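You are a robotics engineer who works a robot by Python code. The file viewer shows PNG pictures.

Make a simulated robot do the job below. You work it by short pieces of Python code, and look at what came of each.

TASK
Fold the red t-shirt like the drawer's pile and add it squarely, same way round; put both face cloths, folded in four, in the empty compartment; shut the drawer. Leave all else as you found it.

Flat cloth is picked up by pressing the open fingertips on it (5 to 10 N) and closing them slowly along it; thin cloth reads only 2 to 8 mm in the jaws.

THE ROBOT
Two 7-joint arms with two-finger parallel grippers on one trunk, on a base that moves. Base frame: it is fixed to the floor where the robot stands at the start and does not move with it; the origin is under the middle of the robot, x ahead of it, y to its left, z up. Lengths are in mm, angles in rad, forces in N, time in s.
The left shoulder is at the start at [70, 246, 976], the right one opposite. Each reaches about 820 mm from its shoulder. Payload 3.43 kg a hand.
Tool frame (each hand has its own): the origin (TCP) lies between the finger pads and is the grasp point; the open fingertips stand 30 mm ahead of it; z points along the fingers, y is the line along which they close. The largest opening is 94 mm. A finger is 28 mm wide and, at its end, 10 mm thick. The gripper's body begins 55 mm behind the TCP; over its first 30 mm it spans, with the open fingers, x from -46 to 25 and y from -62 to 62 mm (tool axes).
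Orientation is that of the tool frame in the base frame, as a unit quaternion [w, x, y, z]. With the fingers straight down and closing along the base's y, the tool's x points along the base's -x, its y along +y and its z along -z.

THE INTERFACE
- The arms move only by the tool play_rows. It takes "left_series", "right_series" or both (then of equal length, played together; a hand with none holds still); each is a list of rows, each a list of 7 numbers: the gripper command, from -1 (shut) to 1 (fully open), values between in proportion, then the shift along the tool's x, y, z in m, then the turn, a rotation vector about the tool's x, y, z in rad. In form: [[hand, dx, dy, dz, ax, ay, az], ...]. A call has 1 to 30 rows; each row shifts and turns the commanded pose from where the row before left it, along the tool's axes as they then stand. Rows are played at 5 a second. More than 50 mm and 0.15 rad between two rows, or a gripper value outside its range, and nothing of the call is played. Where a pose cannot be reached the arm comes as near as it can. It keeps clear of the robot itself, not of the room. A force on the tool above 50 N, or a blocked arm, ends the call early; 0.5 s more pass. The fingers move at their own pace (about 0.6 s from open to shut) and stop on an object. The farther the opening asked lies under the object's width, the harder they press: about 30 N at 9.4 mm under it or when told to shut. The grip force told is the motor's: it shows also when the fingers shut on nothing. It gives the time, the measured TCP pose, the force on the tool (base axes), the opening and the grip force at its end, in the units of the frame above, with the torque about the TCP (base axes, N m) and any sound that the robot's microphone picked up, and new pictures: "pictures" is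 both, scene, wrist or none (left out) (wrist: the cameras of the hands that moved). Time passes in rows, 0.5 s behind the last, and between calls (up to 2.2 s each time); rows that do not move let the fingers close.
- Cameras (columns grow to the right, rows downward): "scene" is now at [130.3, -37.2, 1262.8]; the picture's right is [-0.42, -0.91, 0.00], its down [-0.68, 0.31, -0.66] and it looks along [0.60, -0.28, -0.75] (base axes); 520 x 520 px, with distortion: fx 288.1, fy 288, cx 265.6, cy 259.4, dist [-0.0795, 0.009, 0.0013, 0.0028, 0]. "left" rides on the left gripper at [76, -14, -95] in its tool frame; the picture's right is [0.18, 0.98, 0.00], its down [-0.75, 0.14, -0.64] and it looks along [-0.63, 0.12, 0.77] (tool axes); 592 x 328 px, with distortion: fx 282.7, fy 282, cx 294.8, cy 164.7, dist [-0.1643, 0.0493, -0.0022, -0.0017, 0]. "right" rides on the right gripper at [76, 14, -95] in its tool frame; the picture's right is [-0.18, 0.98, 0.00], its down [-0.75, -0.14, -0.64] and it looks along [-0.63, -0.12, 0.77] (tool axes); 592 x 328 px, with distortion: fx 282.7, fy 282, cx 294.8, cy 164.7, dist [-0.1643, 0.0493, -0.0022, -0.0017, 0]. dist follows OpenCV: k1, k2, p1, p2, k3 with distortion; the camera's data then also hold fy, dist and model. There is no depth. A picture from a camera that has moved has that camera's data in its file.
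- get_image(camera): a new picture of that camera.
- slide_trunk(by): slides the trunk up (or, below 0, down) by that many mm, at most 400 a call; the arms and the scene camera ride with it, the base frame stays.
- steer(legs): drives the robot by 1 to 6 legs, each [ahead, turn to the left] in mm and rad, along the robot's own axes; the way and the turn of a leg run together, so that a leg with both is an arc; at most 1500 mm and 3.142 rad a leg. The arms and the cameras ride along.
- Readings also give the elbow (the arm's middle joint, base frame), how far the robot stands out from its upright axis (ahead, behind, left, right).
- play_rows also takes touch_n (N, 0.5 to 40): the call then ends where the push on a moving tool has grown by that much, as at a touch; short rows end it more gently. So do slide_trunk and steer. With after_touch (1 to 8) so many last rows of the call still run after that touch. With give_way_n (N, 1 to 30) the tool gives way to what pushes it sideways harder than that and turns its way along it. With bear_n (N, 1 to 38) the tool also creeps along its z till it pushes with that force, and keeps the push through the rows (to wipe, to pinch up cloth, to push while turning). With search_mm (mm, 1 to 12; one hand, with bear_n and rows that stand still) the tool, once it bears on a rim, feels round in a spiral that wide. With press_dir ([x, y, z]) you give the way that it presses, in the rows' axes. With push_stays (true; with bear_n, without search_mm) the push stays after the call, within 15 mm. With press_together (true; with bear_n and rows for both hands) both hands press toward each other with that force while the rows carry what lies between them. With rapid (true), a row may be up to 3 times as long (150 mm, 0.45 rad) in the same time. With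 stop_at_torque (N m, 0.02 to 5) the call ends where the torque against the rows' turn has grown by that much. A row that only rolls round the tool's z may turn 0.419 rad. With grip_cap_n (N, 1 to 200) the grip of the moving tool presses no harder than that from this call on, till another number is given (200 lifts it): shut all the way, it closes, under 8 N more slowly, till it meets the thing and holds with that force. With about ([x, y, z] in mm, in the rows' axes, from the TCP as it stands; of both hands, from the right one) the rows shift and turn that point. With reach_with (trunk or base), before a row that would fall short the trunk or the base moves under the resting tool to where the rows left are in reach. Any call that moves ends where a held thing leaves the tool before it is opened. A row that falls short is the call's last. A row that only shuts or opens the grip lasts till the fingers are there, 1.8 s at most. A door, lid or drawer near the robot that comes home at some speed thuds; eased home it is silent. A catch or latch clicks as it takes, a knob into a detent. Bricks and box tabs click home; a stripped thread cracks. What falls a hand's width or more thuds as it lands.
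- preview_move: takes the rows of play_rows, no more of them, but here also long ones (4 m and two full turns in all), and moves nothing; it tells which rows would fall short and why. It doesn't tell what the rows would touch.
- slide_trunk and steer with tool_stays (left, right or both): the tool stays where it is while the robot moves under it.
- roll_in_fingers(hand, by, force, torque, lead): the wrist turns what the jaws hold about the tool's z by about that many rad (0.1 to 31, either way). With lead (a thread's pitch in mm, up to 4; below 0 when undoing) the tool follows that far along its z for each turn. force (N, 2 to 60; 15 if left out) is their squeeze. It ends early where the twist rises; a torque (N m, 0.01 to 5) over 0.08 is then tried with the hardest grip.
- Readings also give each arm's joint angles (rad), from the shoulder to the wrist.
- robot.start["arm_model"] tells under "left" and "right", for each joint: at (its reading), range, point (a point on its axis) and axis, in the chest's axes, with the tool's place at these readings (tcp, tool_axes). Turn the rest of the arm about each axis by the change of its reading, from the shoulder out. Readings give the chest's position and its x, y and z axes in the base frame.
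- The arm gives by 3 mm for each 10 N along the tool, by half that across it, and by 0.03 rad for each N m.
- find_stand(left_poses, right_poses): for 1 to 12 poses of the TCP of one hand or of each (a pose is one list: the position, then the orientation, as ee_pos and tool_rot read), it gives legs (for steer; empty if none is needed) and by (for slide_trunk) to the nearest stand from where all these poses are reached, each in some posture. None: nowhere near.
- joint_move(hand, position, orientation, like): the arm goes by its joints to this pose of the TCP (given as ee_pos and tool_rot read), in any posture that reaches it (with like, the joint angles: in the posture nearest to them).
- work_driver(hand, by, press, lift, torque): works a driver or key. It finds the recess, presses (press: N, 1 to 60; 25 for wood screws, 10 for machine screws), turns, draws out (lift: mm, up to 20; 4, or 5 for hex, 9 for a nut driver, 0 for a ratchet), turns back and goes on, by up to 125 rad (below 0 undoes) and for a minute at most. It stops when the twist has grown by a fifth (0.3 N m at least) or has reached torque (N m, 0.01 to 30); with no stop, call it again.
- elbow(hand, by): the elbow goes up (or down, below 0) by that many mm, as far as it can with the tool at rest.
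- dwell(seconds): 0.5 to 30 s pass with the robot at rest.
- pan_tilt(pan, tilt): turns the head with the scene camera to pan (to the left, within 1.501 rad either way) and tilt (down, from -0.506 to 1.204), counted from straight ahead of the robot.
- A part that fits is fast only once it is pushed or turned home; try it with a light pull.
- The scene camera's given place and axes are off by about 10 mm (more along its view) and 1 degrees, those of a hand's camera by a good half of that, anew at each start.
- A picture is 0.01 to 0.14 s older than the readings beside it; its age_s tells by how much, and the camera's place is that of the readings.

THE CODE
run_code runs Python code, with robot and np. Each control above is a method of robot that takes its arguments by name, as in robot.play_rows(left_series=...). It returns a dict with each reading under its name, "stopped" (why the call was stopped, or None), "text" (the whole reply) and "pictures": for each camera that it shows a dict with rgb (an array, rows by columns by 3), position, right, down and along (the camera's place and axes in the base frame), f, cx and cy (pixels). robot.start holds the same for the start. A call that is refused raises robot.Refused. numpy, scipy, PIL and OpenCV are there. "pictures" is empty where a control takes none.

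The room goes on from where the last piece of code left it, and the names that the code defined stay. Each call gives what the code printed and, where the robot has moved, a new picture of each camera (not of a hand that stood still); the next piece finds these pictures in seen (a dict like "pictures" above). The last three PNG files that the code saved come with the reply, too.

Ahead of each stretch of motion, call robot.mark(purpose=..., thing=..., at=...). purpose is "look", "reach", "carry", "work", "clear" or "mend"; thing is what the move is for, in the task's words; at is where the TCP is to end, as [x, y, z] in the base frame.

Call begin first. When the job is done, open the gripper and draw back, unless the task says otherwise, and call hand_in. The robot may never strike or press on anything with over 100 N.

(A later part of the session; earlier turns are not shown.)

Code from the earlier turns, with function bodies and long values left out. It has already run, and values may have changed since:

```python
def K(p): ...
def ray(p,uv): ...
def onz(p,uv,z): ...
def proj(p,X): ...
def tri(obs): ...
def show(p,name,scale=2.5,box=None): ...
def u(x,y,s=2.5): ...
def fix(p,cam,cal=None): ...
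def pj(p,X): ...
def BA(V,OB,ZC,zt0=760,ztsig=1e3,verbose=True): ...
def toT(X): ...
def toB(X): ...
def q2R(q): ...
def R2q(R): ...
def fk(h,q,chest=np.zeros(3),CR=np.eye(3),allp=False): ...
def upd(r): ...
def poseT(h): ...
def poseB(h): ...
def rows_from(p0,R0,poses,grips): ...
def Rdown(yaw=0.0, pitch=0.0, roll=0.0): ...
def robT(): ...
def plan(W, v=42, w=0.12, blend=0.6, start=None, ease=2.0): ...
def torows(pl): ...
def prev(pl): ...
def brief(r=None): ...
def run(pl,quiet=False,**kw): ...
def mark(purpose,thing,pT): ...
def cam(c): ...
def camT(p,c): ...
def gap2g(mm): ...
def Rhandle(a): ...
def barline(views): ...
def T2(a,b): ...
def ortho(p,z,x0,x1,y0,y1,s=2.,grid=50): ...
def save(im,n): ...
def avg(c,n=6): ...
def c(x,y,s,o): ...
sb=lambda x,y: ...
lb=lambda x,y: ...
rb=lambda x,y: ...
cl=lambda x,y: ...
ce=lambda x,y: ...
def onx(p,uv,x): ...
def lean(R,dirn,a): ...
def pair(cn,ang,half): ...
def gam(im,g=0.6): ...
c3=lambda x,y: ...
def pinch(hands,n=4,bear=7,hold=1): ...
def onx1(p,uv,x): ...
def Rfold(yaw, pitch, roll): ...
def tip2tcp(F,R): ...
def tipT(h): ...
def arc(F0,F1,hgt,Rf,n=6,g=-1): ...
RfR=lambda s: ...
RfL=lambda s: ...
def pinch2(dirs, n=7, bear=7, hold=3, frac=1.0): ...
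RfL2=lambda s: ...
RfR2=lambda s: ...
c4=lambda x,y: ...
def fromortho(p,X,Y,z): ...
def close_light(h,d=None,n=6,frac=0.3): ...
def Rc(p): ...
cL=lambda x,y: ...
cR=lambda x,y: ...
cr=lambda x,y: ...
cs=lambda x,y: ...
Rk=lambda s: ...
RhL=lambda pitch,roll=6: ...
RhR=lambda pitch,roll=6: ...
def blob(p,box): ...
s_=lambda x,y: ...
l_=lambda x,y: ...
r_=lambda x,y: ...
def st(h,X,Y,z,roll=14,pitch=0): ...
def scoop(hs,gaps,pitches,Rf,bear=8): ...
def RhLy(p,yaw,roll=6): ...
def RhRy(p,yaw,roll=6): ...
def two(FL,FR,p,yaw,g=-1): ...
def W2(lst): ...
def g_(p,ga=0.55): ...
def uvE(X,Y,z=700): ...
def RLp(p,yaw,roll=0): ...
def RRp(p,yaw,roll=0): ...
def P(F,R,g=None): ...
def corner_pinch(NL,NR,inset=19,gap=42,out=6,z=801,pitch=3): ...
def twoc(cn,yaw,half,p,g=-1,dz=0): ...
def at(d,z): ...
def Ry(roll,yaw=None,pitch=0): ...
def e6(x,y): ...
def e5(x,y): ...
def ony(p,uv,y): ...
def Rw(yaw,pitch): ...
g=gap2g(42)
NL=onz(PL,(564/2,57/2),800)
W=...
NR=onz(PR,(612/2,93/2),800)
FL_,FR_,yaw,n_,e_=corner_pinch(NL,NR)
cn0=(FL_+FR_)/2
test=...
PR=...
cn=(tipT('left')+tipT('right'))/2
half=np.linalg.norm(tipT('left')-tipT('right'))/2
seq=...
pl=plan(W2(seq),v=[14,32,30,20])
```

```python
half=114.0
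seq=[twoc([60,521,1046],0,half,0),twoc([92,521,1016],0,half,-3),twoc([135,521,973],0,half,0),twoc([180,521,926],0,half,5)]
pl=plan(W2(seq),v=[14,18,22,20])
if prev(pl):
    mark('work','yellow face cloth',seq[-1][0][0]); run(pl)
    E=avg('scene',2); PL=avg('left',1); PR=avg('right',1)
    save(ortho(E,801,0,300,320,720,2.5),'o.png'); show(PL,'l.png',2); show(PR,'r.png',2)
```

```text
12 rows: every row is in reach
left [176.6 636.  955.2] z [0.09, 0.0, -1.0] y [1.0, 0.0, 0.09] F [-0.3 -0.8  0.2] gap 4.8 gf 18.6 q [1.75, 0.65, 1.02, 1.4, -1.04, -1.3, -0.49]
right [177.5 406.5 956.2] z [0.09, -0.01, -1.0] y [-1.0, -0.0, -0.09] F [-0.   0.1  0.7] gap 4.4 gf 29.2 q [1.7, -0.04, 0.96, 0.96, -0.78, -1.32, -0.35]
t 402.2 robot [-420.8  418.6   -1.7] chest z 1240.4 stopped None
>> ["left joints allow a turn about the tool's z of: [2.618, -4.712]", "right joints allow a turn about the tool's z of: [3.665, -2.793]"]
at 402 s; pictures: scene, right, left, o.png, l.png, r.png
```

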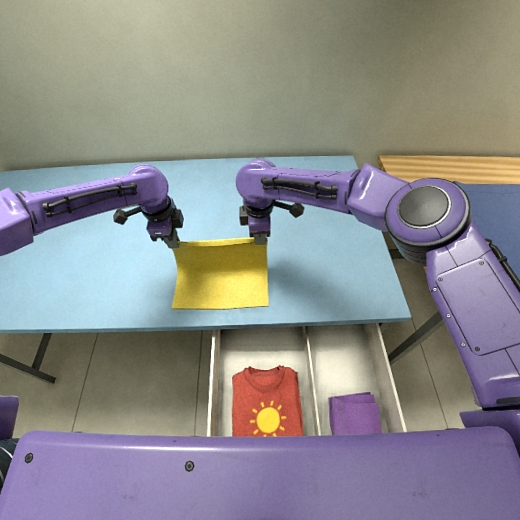

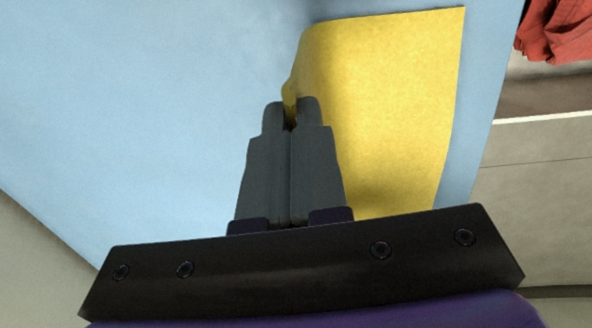

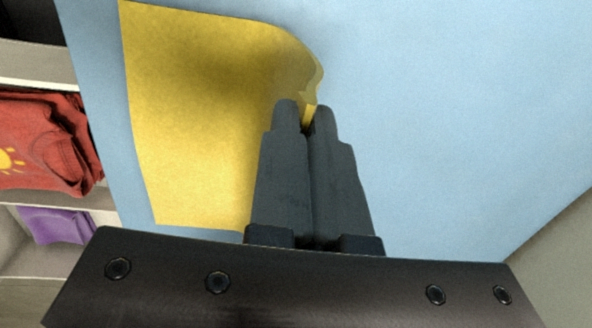

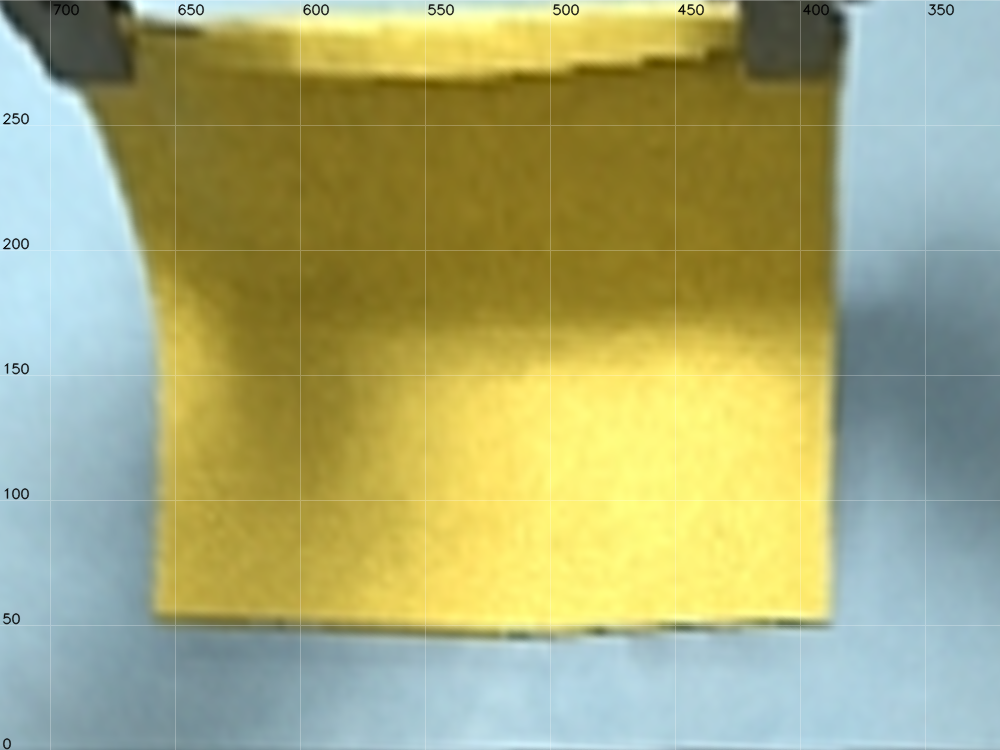

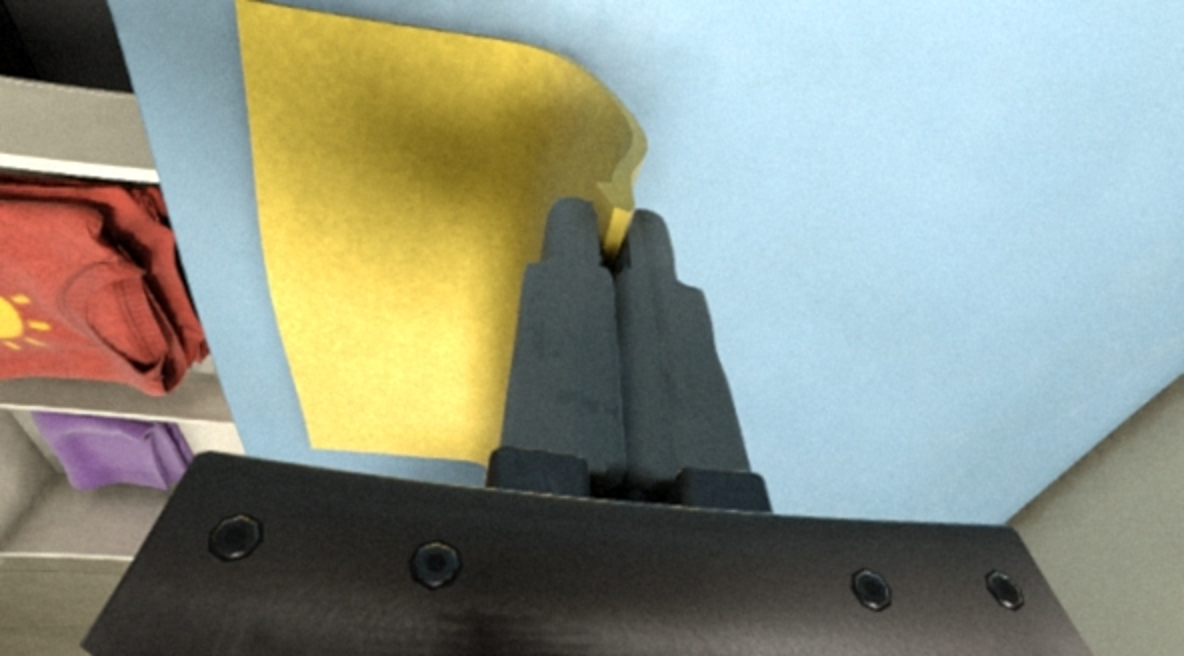

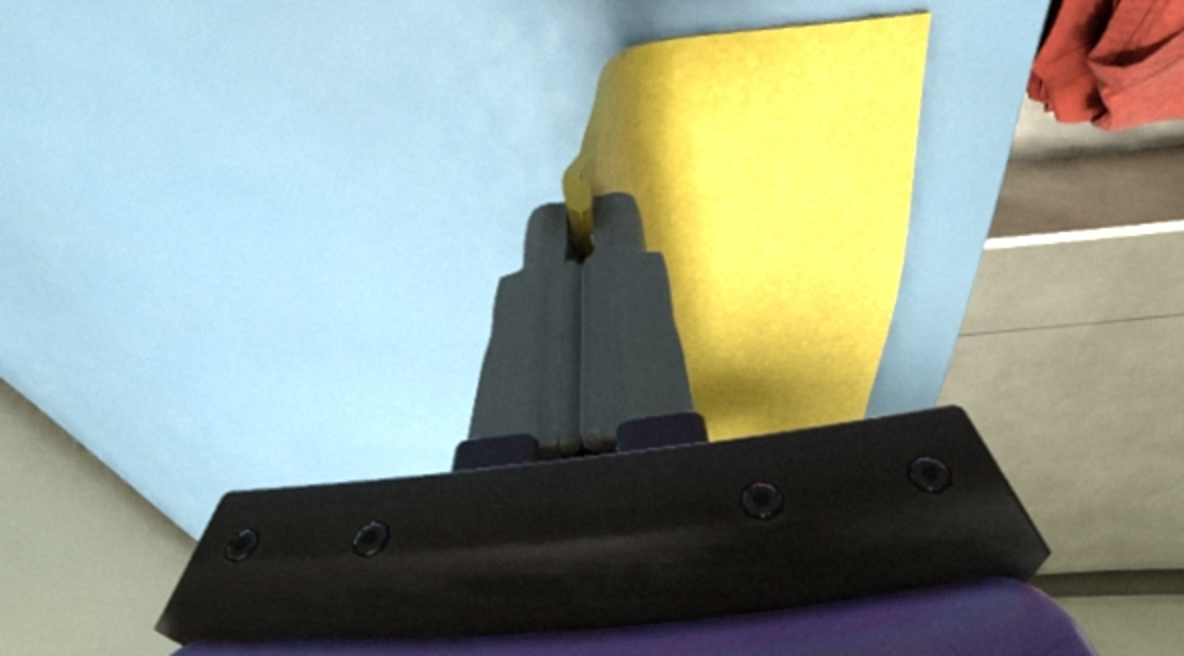

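```python
BL=onz(PL,(235/2,0/2),802); BR=onz(PR,(931/2,12/2),802); print(BL,BR)
e=(BL-BR)/np.linalg.norm(BL-BR); n_=np.array([e[1],-e[0],0]); yaw=np.degrees(np.arctan2(n_[1],n_[0])); mid=(BL+BR)/2; print(yaw,mid)
seq=[twoc(at(112,908),yaw,half,12),twoc(at(75,880),yaw,half,15),twoc(at(43,845),yaw,half,10),twoc(at(28,815),yaw,half,0)]
pl=plan(W2(seq),v=[18,20,18,12])
if prev(pl):
    mark('work','yellow face cloth',seq[-1][0][0]); r=run(pl,quiet=True)
    if not r['stopped']:
        g=gap2g(46)
        seq=[twoc(at(26,813),yaw,half,0,gap2g(14)),twoc(at(11,814),yaw,half,0,g),twoc(at(10,850),yaw,half,0,g)]
        pl=plan(W2(seq),v=[3,6,16],blend=0.3,ease=1)
        mark('clear','yellow face cloth',seq[-1][0][0]); run(pl)
    E=avg('scene',2); PL=avg('left',1); PR=avg('right',1)
    save(ortho(E,805,0,300,320,720,2.5),'o.png'); show(PL,'l.png',2); show(PR,'r.png',2)
```

```text
[ 49.8 654.7 802. ] [ 46.2 390.9 802. ]
-0.7939997386861279 [ 48.  522.8 802. ]
12 rows: every row is in reach
left [ 59.3 636.6 879.9] z [0.0, 0.0, -1.0] y [1.0, -0.01, 0.0] F [ 0.1  0.1 -0.4] gap 46.7 gf 0.1 q [1.7, 0.83, 0.92, 1.78, -1.28, -1.18, -0.3]
right [ 56.6 408.7 880.1] z [-0.0, -0.0, -1.0] y [-1.0, 0.01, 0.0] F [-0.4 -0.4 -0.2] gap 46.3 gf 0.1 q [1.73, 0.04, 0.86, 1.43, -0.96, -1.07, -0.08]
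t 407.6 robot [-420.8  418.6   -1.7] chest z 1240.4 stopped None
>> ["left joints allow a turn about the tool's z of: [2.618, -4.887]", "right joints allow a turn about the tool's z of: [2.967, -3.142]"]
at 408 s; pictures: scene, right, left, o.png, l.png, r.png
```

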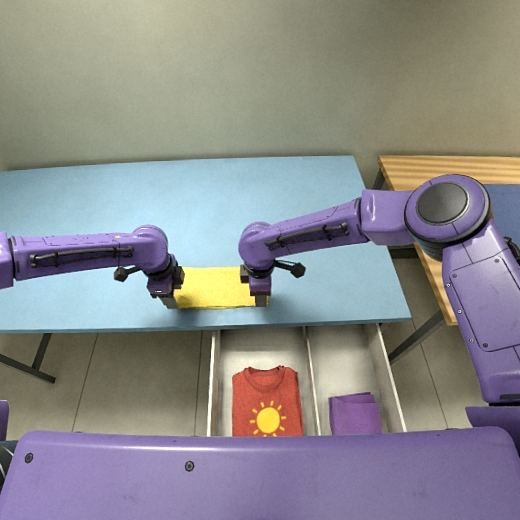

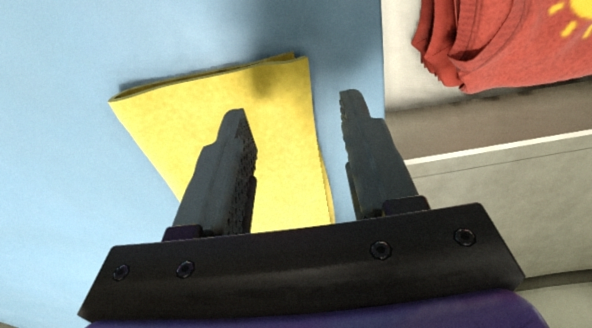

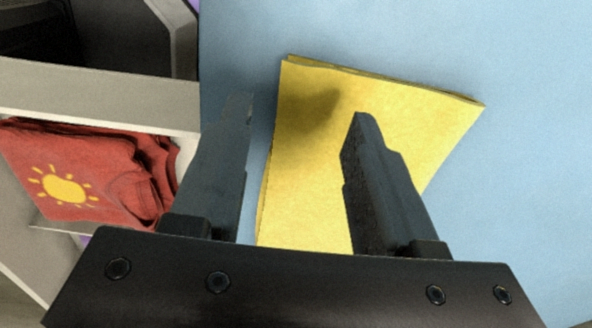

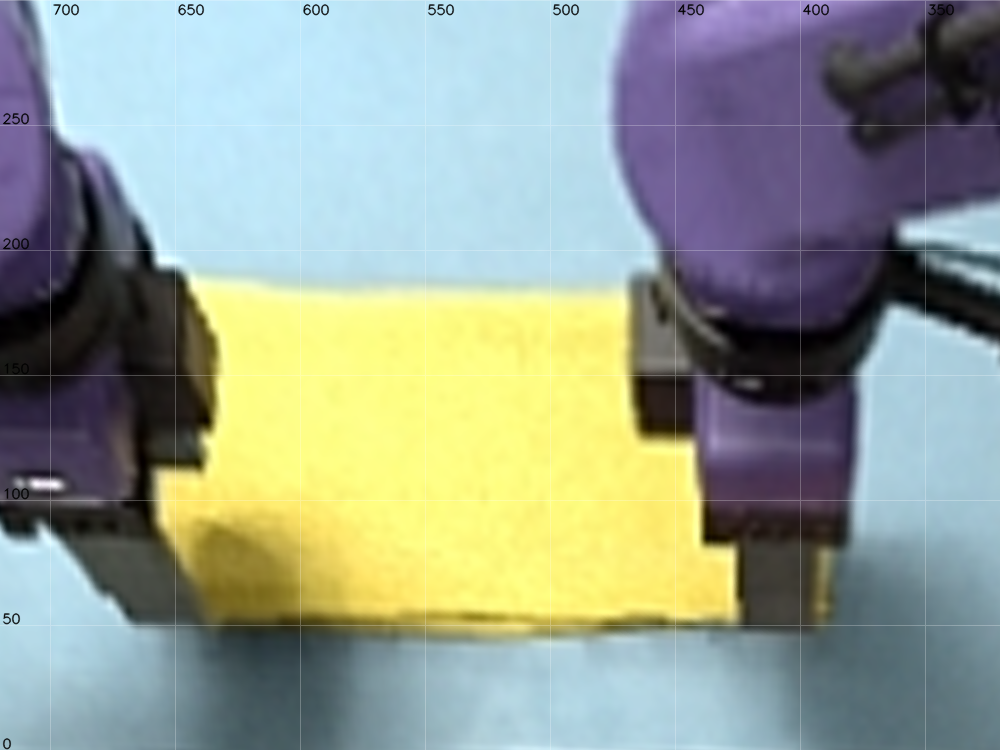

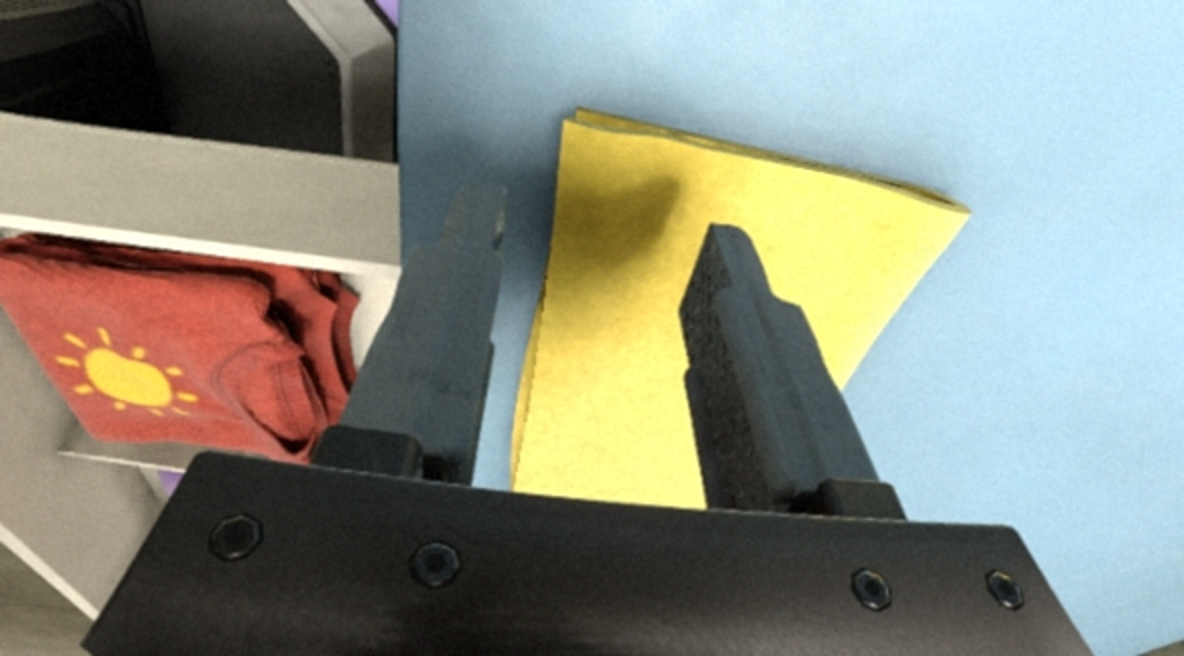

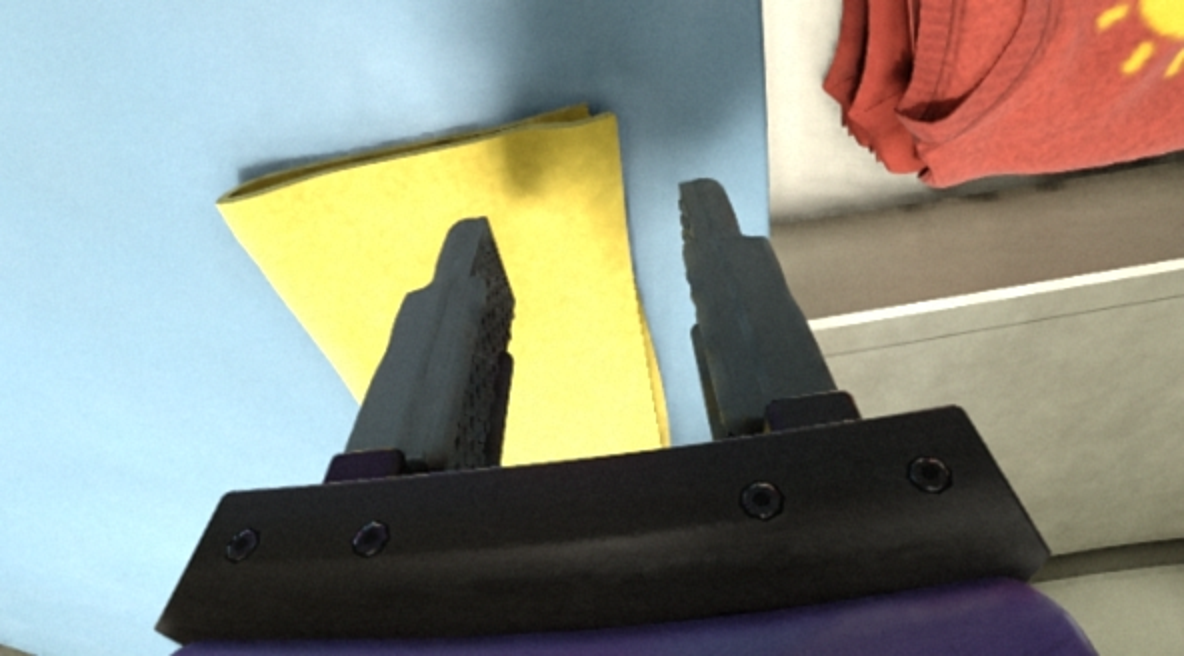

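```python
a1=onz(PL,(564/2,121/2),807); a2=onz(PL,(970/2,212/2),808); a0=onz(PL,(577/2,108/2),801); am=onz(PL,(760/2,154/2),805)
b1=onz(PR,(614/2,113/2),807); b2=onz(PR,(217/2,203/2),808); b0=onz(PR,(586/2,104/2),801); bm=onz(PR,(420/2,146/2),805)
print(a0,a1,am,a2); print(b0,b1,bm,b2)
ya=-1.0; eY=np.array([-np.sin(np.radians(ya)),np.cos(np.radians(ya)),0]); eX=np.array([eY[1],-eY[0],0])
edgeR=np.array([(b1[0]+b2[0])/2-2,bm[1],0]); edgeL=np.array([edgeR[0]+4.6,am[1],0]); print(edgeR,edgeL)
F0=edgeR+eY*21; F0[2]=807; g=gap2g(54)
W={'left':[P([85,530,872],Ry(3,-45),g),P(F0+[0,0,38],Ry(7),g),P(F0,Ry(7),g)],
   'right':[P([65,290,880],Ry(3,55),gap2g(62)),P([85,200,885],Ry(9,10),gap2g(62)),P([90,185,885],Ry(11,0),gap2g(62))]}
pl=plan(W,v=[42,42,14],w=0.14)
if prev(pl):
    mark('reach','yellow face cloth',W['left'][-1][0]); run(pl)
    PL=avg('left',1); show(PL,'l.png',2)
```

```text
[ 52.2 654.7 801. ] [ 48.9 652.2 807. ] [109.1 652.6 805. ] [187.8 650.3 808. ]
[ 52.5 389.4 801. ] [ 44.5 392.  807. ] [106.4 389.7 805. ] [183.5 390.  808. ]
[112.  389.7   0. ] [116.6 652.6   0. ]
17 rows: every row is in reach
left [111.4 406.2 837.5] z [0.01, 0.13, -0.99] y [0.02, 0.99, 0.13] F [-0.   0.1  0.4] gap 52.7 gf 0.2 q [1.53, -0.09, 0.85, 1.01, -0.9, -1.24, 1.38]
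right [ 89.4 179.  914.6] z [0.0, 0.19, -0.98] y [-0.0, 0.98, 0.19] F [-0.1 -0.3 -0.3] gap 62.3 gf 0.0 q [2.0, 0.59, 0.53, 1.64, -0.7, -0.83, 0.7]
t 411.4 robot [-420.8  418.6   -1.7] chest z 1240.0 stopped None
>> ["left joints allow a turn about the tool's z of: [4.538, -1.92]", "right joints allow a turn about the tool's z of: [3.491, -4.014]"]
at 411 s; pictures: scene, right, left, l.png
```

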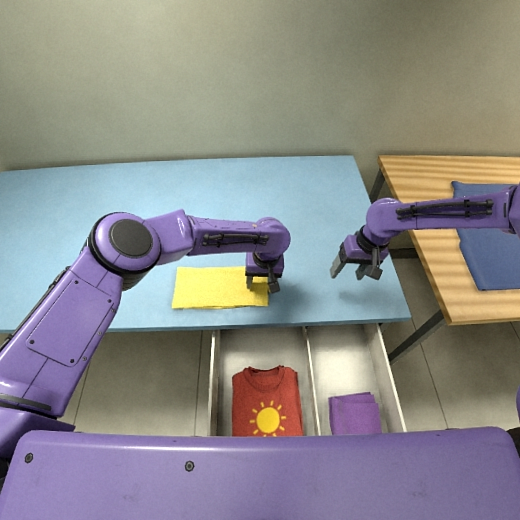

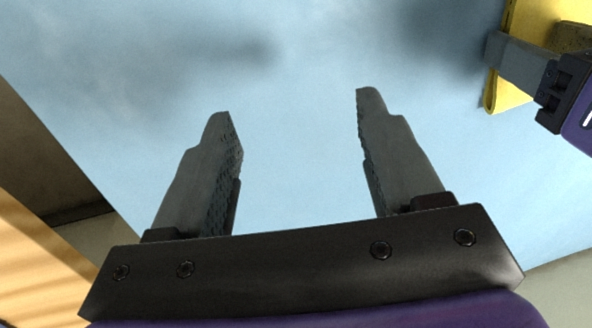

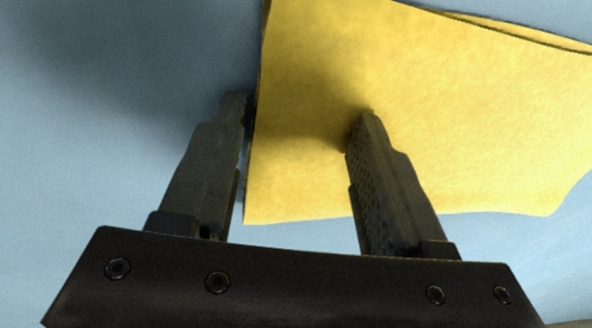

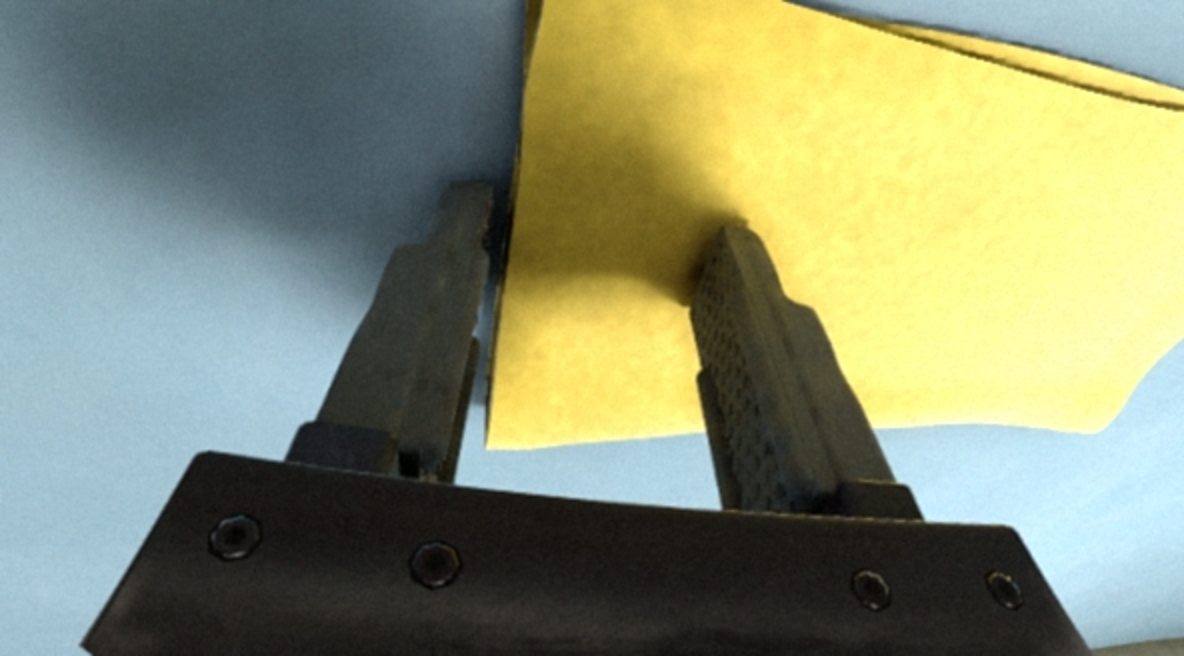

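```python
mark('work','yellow face cloth',poseT('left')[0]-eY*24)
pinch2({'left':-eY},n=8,bear=7,hold=4)
PL=avg('left',1); show(PL,'l.png',2)
E=avg('scene',2); save(ortho(E,805,0,250,320,720,2.5),'o.png')
```

```text
left [111.7 383.7 834.5] z [0.01, 0.12, -0.99] y [0.02, 0.99, 0.12] F [0.6 2.8 9.2] gap 8.8 gf 25.0 q [1.49, -0.16, 0.85, 0.9, -0.87, -1.27, 1.36]
right [ 88.7 179.4 914.9] z [0.0, 0.19, -0.98] y [-0.0, 0.98, 0.19] F [ 0.2  0.2 -0.5] gap 62.3 gf 0.1 q [2.0, 0.59, 0.53, 1.64, -0.7, -0.83, 0.7]
t 414.5 robot [-420.8  418.6   -1.7] chest z 1240.0 stopped None
>> ['left_mean force: [2.2, 2.3, 8.65]', 'right_mean force: [0.09, 0.16, -0.56]', "left joints allow a turn about the tool's z of: [4.363, -1.92]"]
tips {'left': array([111.9, 387.4, 804.7])}
at 414 s; pictures: scene, left, l.png, o.png
```

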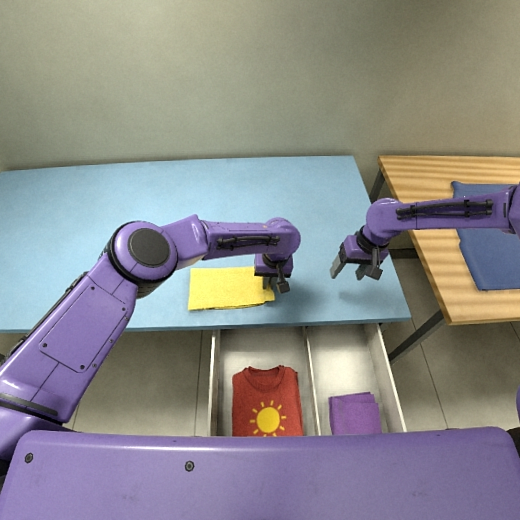

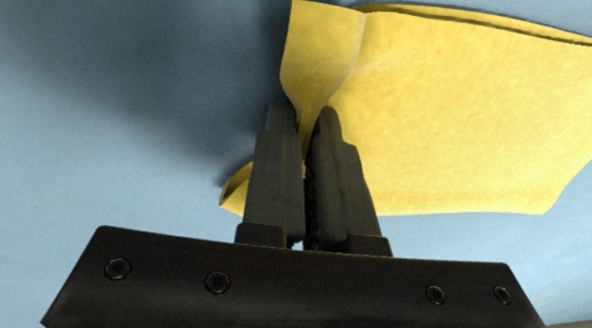

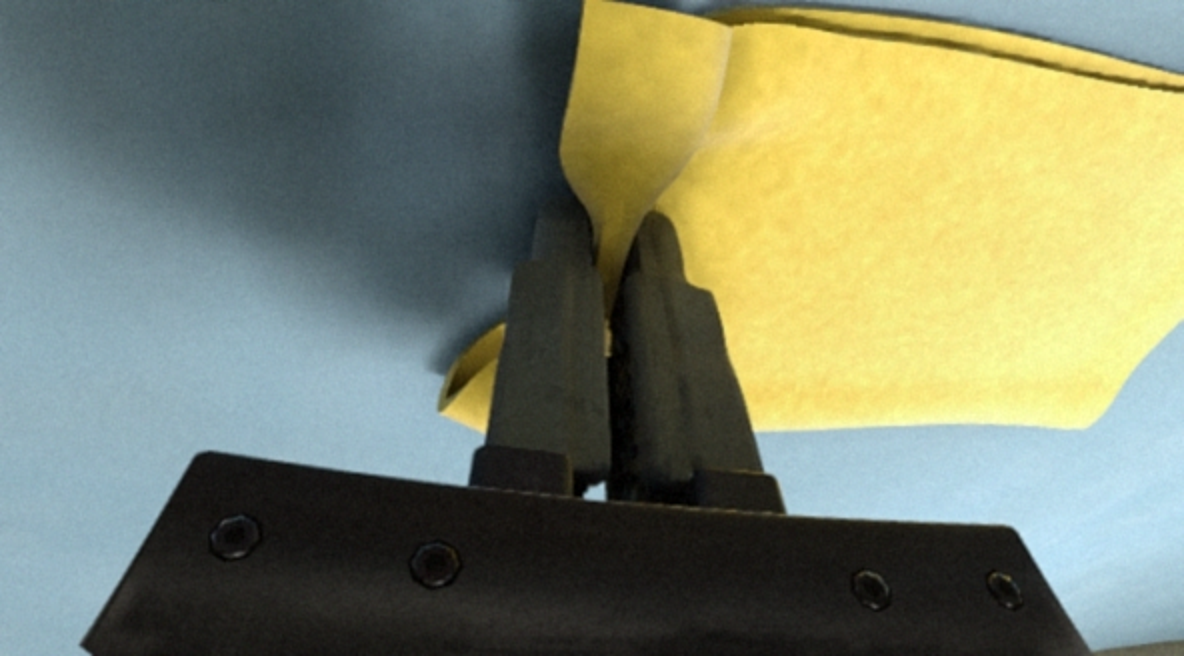

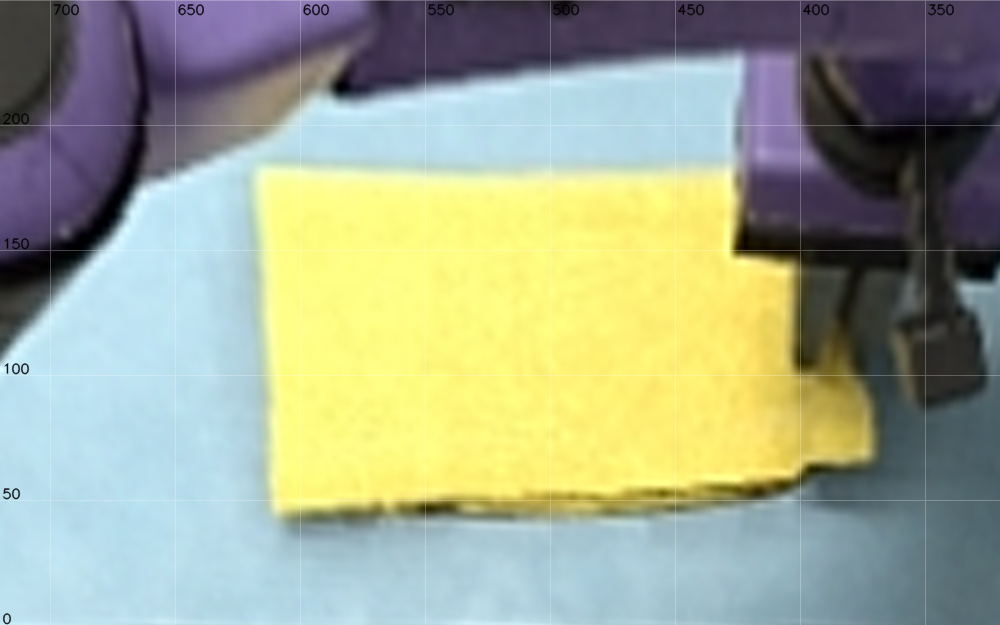

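```python
ya=1.0
F0=tipT('left'); F1=np.array([109.5,572,824])
wp=arc(F0,F1,72,lambda s:Ry(7-57*s,-1+2*s),n=6)
pl=plan({'left':wp},v=16,w=0.09)
if prev(pl):
    mark('work','yellow face cloth',wp[-1][0]); run(pl)
    PL=avg('left',1); show(PL,'l.png',2)
    E=avg('scene',2); save(ortho(E,810,10,230,440,680,4),'o.png'); print(tipT('left'))
```

```text
20 rows: every row is in reach
left [108.1 594.9 839.9] z [0.02, -0.77, -0.64] y [-0.01, 0.64, -0.77] F [ 0.2 -0.4  3.5] gap 7.8 gf 21.5 q [1.14, 0.86, 1.38, 1.28, -0.35, -0.96, 0.06]
right [ 89.3 179.1 914.5] z [0.0, 0.19, -0.98] y [-0.0, 0.98, 0.19] F [-0.3 -0.   0. ] gap 62.3 gf 0.1 q [2.0, 0.59, 0.53, 1.64, -0.7, -0.83, 0.7]
t 419.0 robot [-420.8  418.6   -1.7] chest z 1239.7 stopped None
>> ["left joints allow a turn about the tool's z of: [3.316, -3.491]"]
[108.6 571.8 820.8]
at 419 s; pictures: scene, left, l.png, o.png
```

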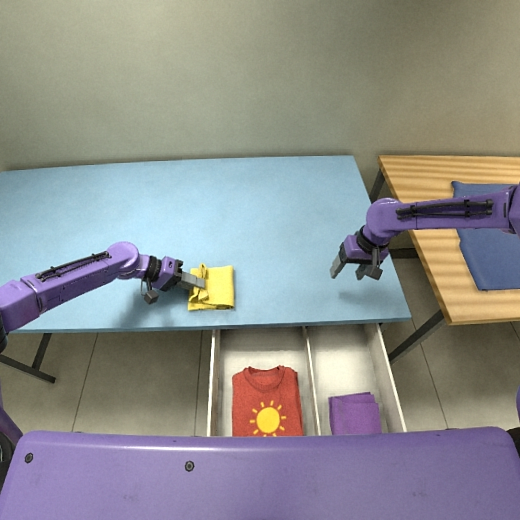

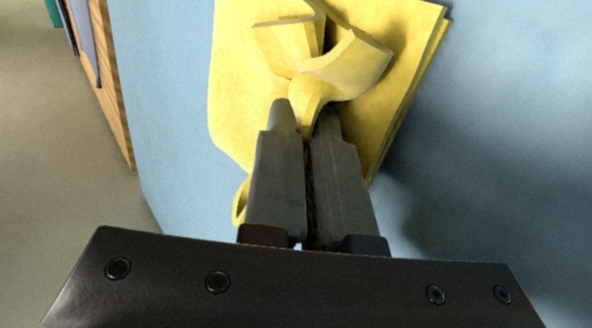

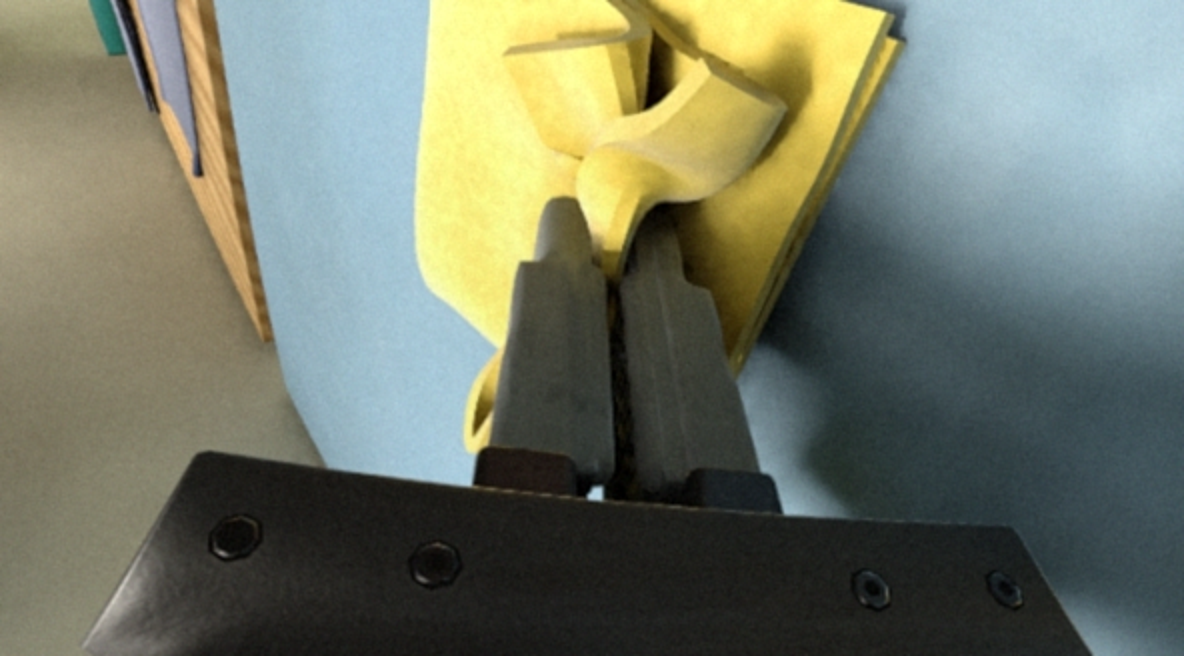

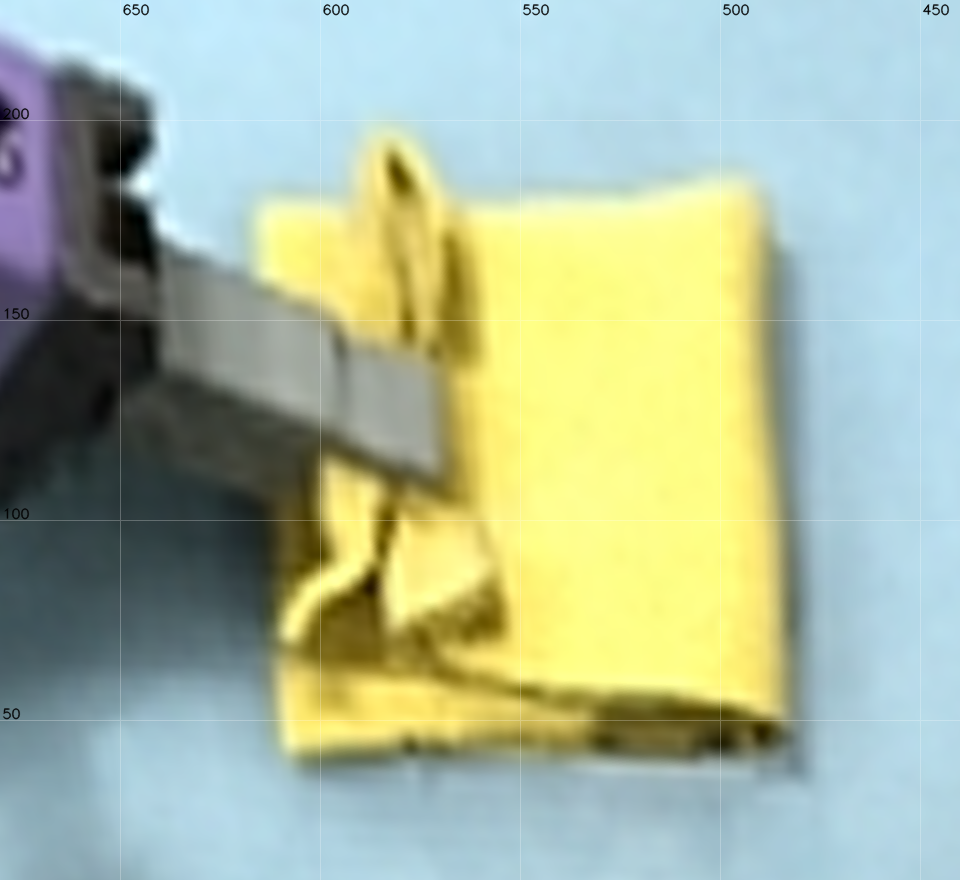

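```python
R5=Ry(-50,1); zt=R5[:,2]; yt=-R5[:,1]
Ft=tipT('left')+[0,0,2]; g=gap2g(40)
wp=[P(Ft+yt*15-zt*2,R5,g),P(Ft+yt*12-zt*48+[0,8,0],R5,g),P(Ft+yt*12-zt*60+[0,12,22],Ry(-42,1),g)]
pl=plan({'left':wp},v=[5,12,14],blend=0.4,ease=1)
mark('clear','yellow face cloth',wp[-1][0]); run(pl)
E=avg('scene',2); save(ortho(E,812,10,230,440,680,4),'o.png'); PL=avg('left',1); show(PL,'l.png',2)
```

```text
left [107.3 642.  914.2] z [0.01, -0.67, -0.75] y [-0.02, 0.75, -0.67] F [-0.2  0.1  0.5] gap 41.2 gf 0.1 q [1.38, 1.04, 1.3, 1.49, -0.53, -1.05, 0.36]
right [ 89.3 179.3 914.5] z [0.0, 0.19, -0.98] y [-0.0, 0.98, 0.19] F [-0.3 -0.3 -0.4] gap 62.3 gf 0.1 q [2.0, 0.59, 0.53, 1.64, -0.7, -0.83, 0.7]
t 422.0 robot [-420.8  418.6   -1.7] chest z 1240.5 stopped None
>> ["left joints allow a turn about the tool's z of: [3.665, -3.491]"]
at 422 s; pictures: scene, left, o.png, l.png
```

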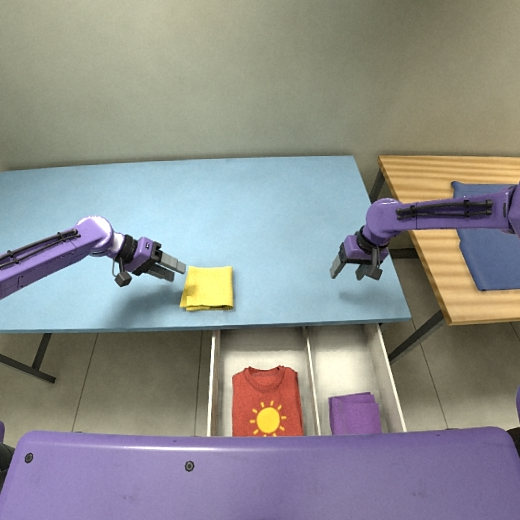

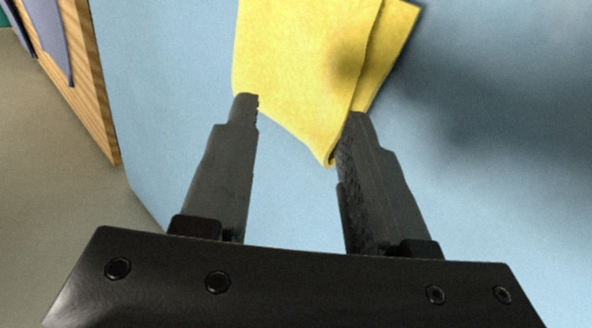

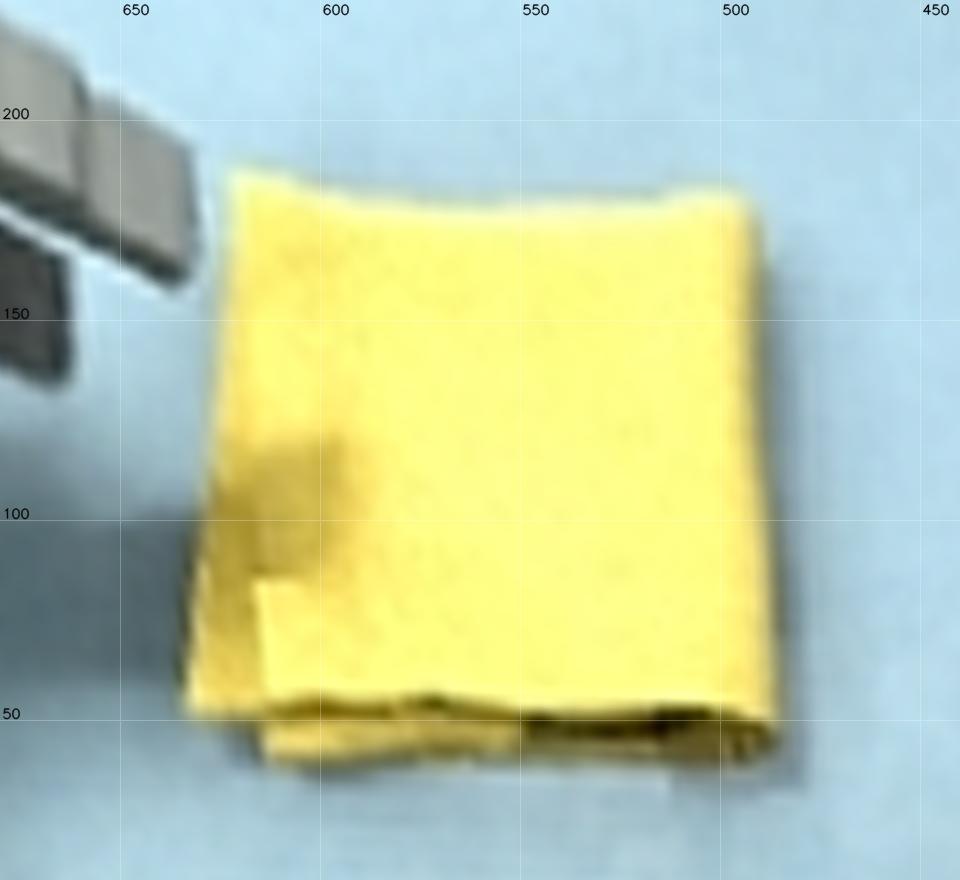

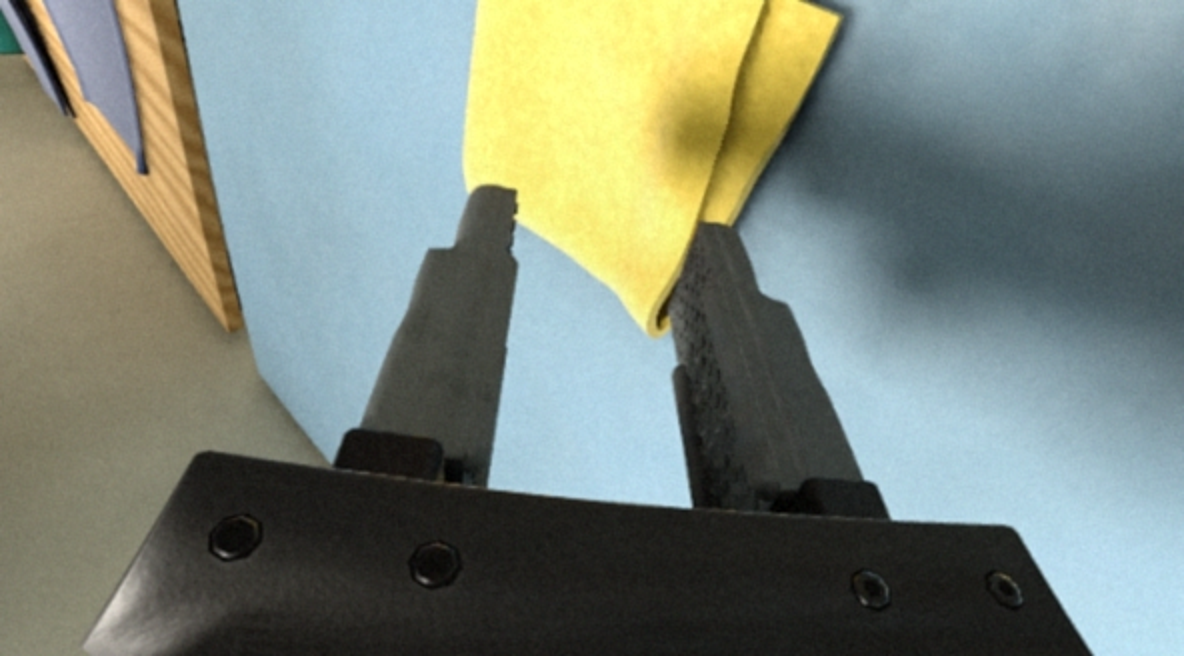

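```python
ya=2; eY=np.array([-np.sin(np.radians(ya)),np.cos(np.radians(ya)),0]); eX=np.array([eY[1],-eY[0],0])
nose=np.array([105.,487,0]); g=gap2g(62)
F0=nose-eY*(7-30.4); F0[2]=814
W={'right':[P([100,400,885],Ry(12),g),P(F0+[0,-4,36],Ry(12),g),P(F0,Ry(12),g)],
   'left':[P([30,735,935],Ry(-12,-15),0.5),P([5,760,950],Ry(0,-25),1),P([0,765,952],Ry(0,-25),1)]}
pl=plan(W,v=[42,34,12],w=0.14)
test={'right':W['right']+[P(F0+eY*23-[0,0,3],Ry(12),g)],'left':W['left']+W['left'][-1:]}
if prev(pl) and prev(plan(test)):
    mark('reach','yellow face cloth',W['right'][-1][0]); run(pl)
    PR=avg('right',1); show(PR,'r.png',2)
```

```text
14 rows: every row is in reach
12 rows: every row is in reach
left [  1.6 765.1 981.8] z [-0.01, 0.0, -1.0] y [0.43, 0.9, -0.0] F [ 0.1 -0.3  0.1] gap 94.0 gf 0.0 q [1.75, 1.44, 1.18, 2.07, -1.16, -1.65, 0.71]
right [106.5 503.9 844.5] z [-0.01, 0.21, -0.98] y [-0.03, 0.98, 0.21] F [-0.4 -0.1  0.1] gap 62.3 gf 0.1 q [1.55, -0.28, 0.71, 0.85, -0.5, -0.93, 0.99]
t 425.1 robot [-420.8  418.6   -1.7] chest z 1240.2 stopped None
>> ["left joints allow a turn about the tool's z of: [3.665, -2.269]", "right joints allow a turn about the tool's z of: [2.094, -4.189]"]
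at 425 s; pictures: scene, right, left, r.png
```

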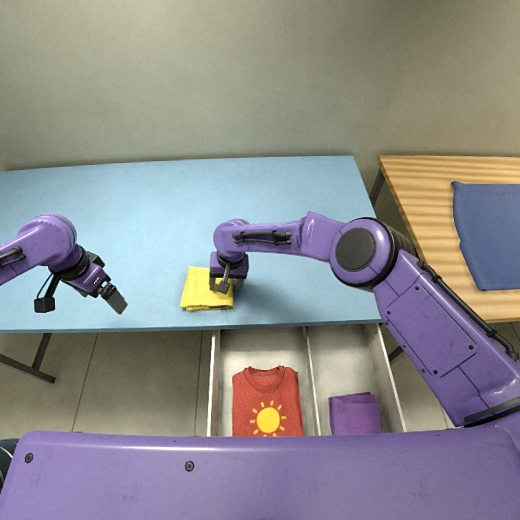

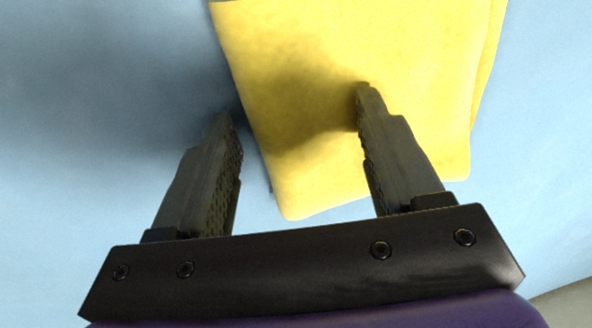

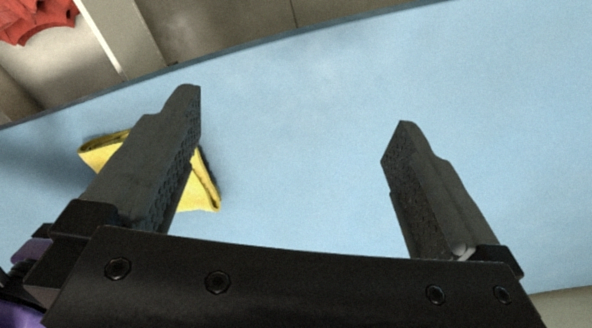

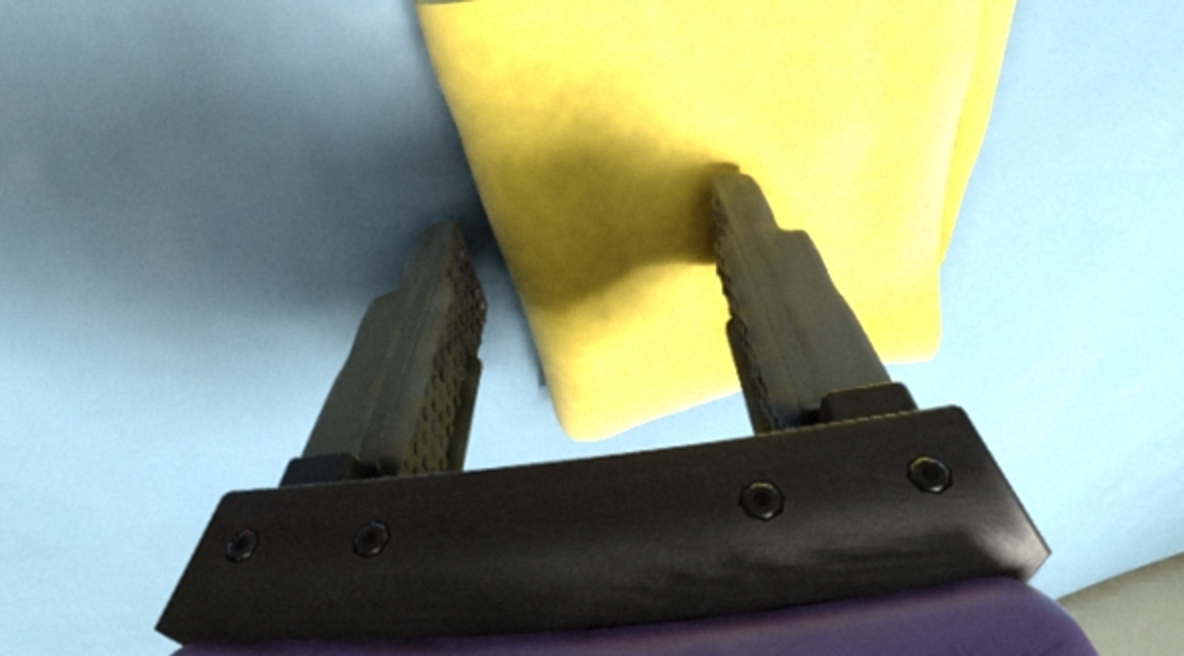

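```python
mark('work','yellow face cloth',poseT('right')[0]+eY*22)
pinch2({'right':eY},n=9,bear=7,hold=5,frac=0.8)
PR=avg('right',1); show(PR,'r.png',2)
E=avg('scene',2); save(ortho(E,812,10,230,440,680,4),'o.png')
```

```text
left [  0.6 764.7 982.2] z [-0.0, 0.0, -1.0] y [0.43, 0.9, 0.0] F [ 0.4 -0.2  0.2] gap 94.0 gf 0.0 q [1.75, 1.45, 1.18, 2.08, -1.16, -1.65, 0.71]
right [105.6 527.9 840.4] z [-0.01, 0.21, -0.98] y [-0.03, 0.98, 0.21] F [-0.1 -2.5  7.4] gap 14.8 gf 30.2 q [1.48, -0.36, 0.7, 0.71, -0.47, -0.98, 1.0]
t 428.4 robot [-420.8  418.6   -1.7] chest z 1240.2 stopped None
>> ['left_mean force: [0.2, -0.37, 0.02]', 'right_mean force: [-1.99, -1.86, 7.54]', "right joints allow a turn about the tool's z of: [2.094, -4.189]"]
tips {'right': array([105.4, 534.2, 811.1])}
at 429 s; pictures: scene, right, r.png, o.png
```

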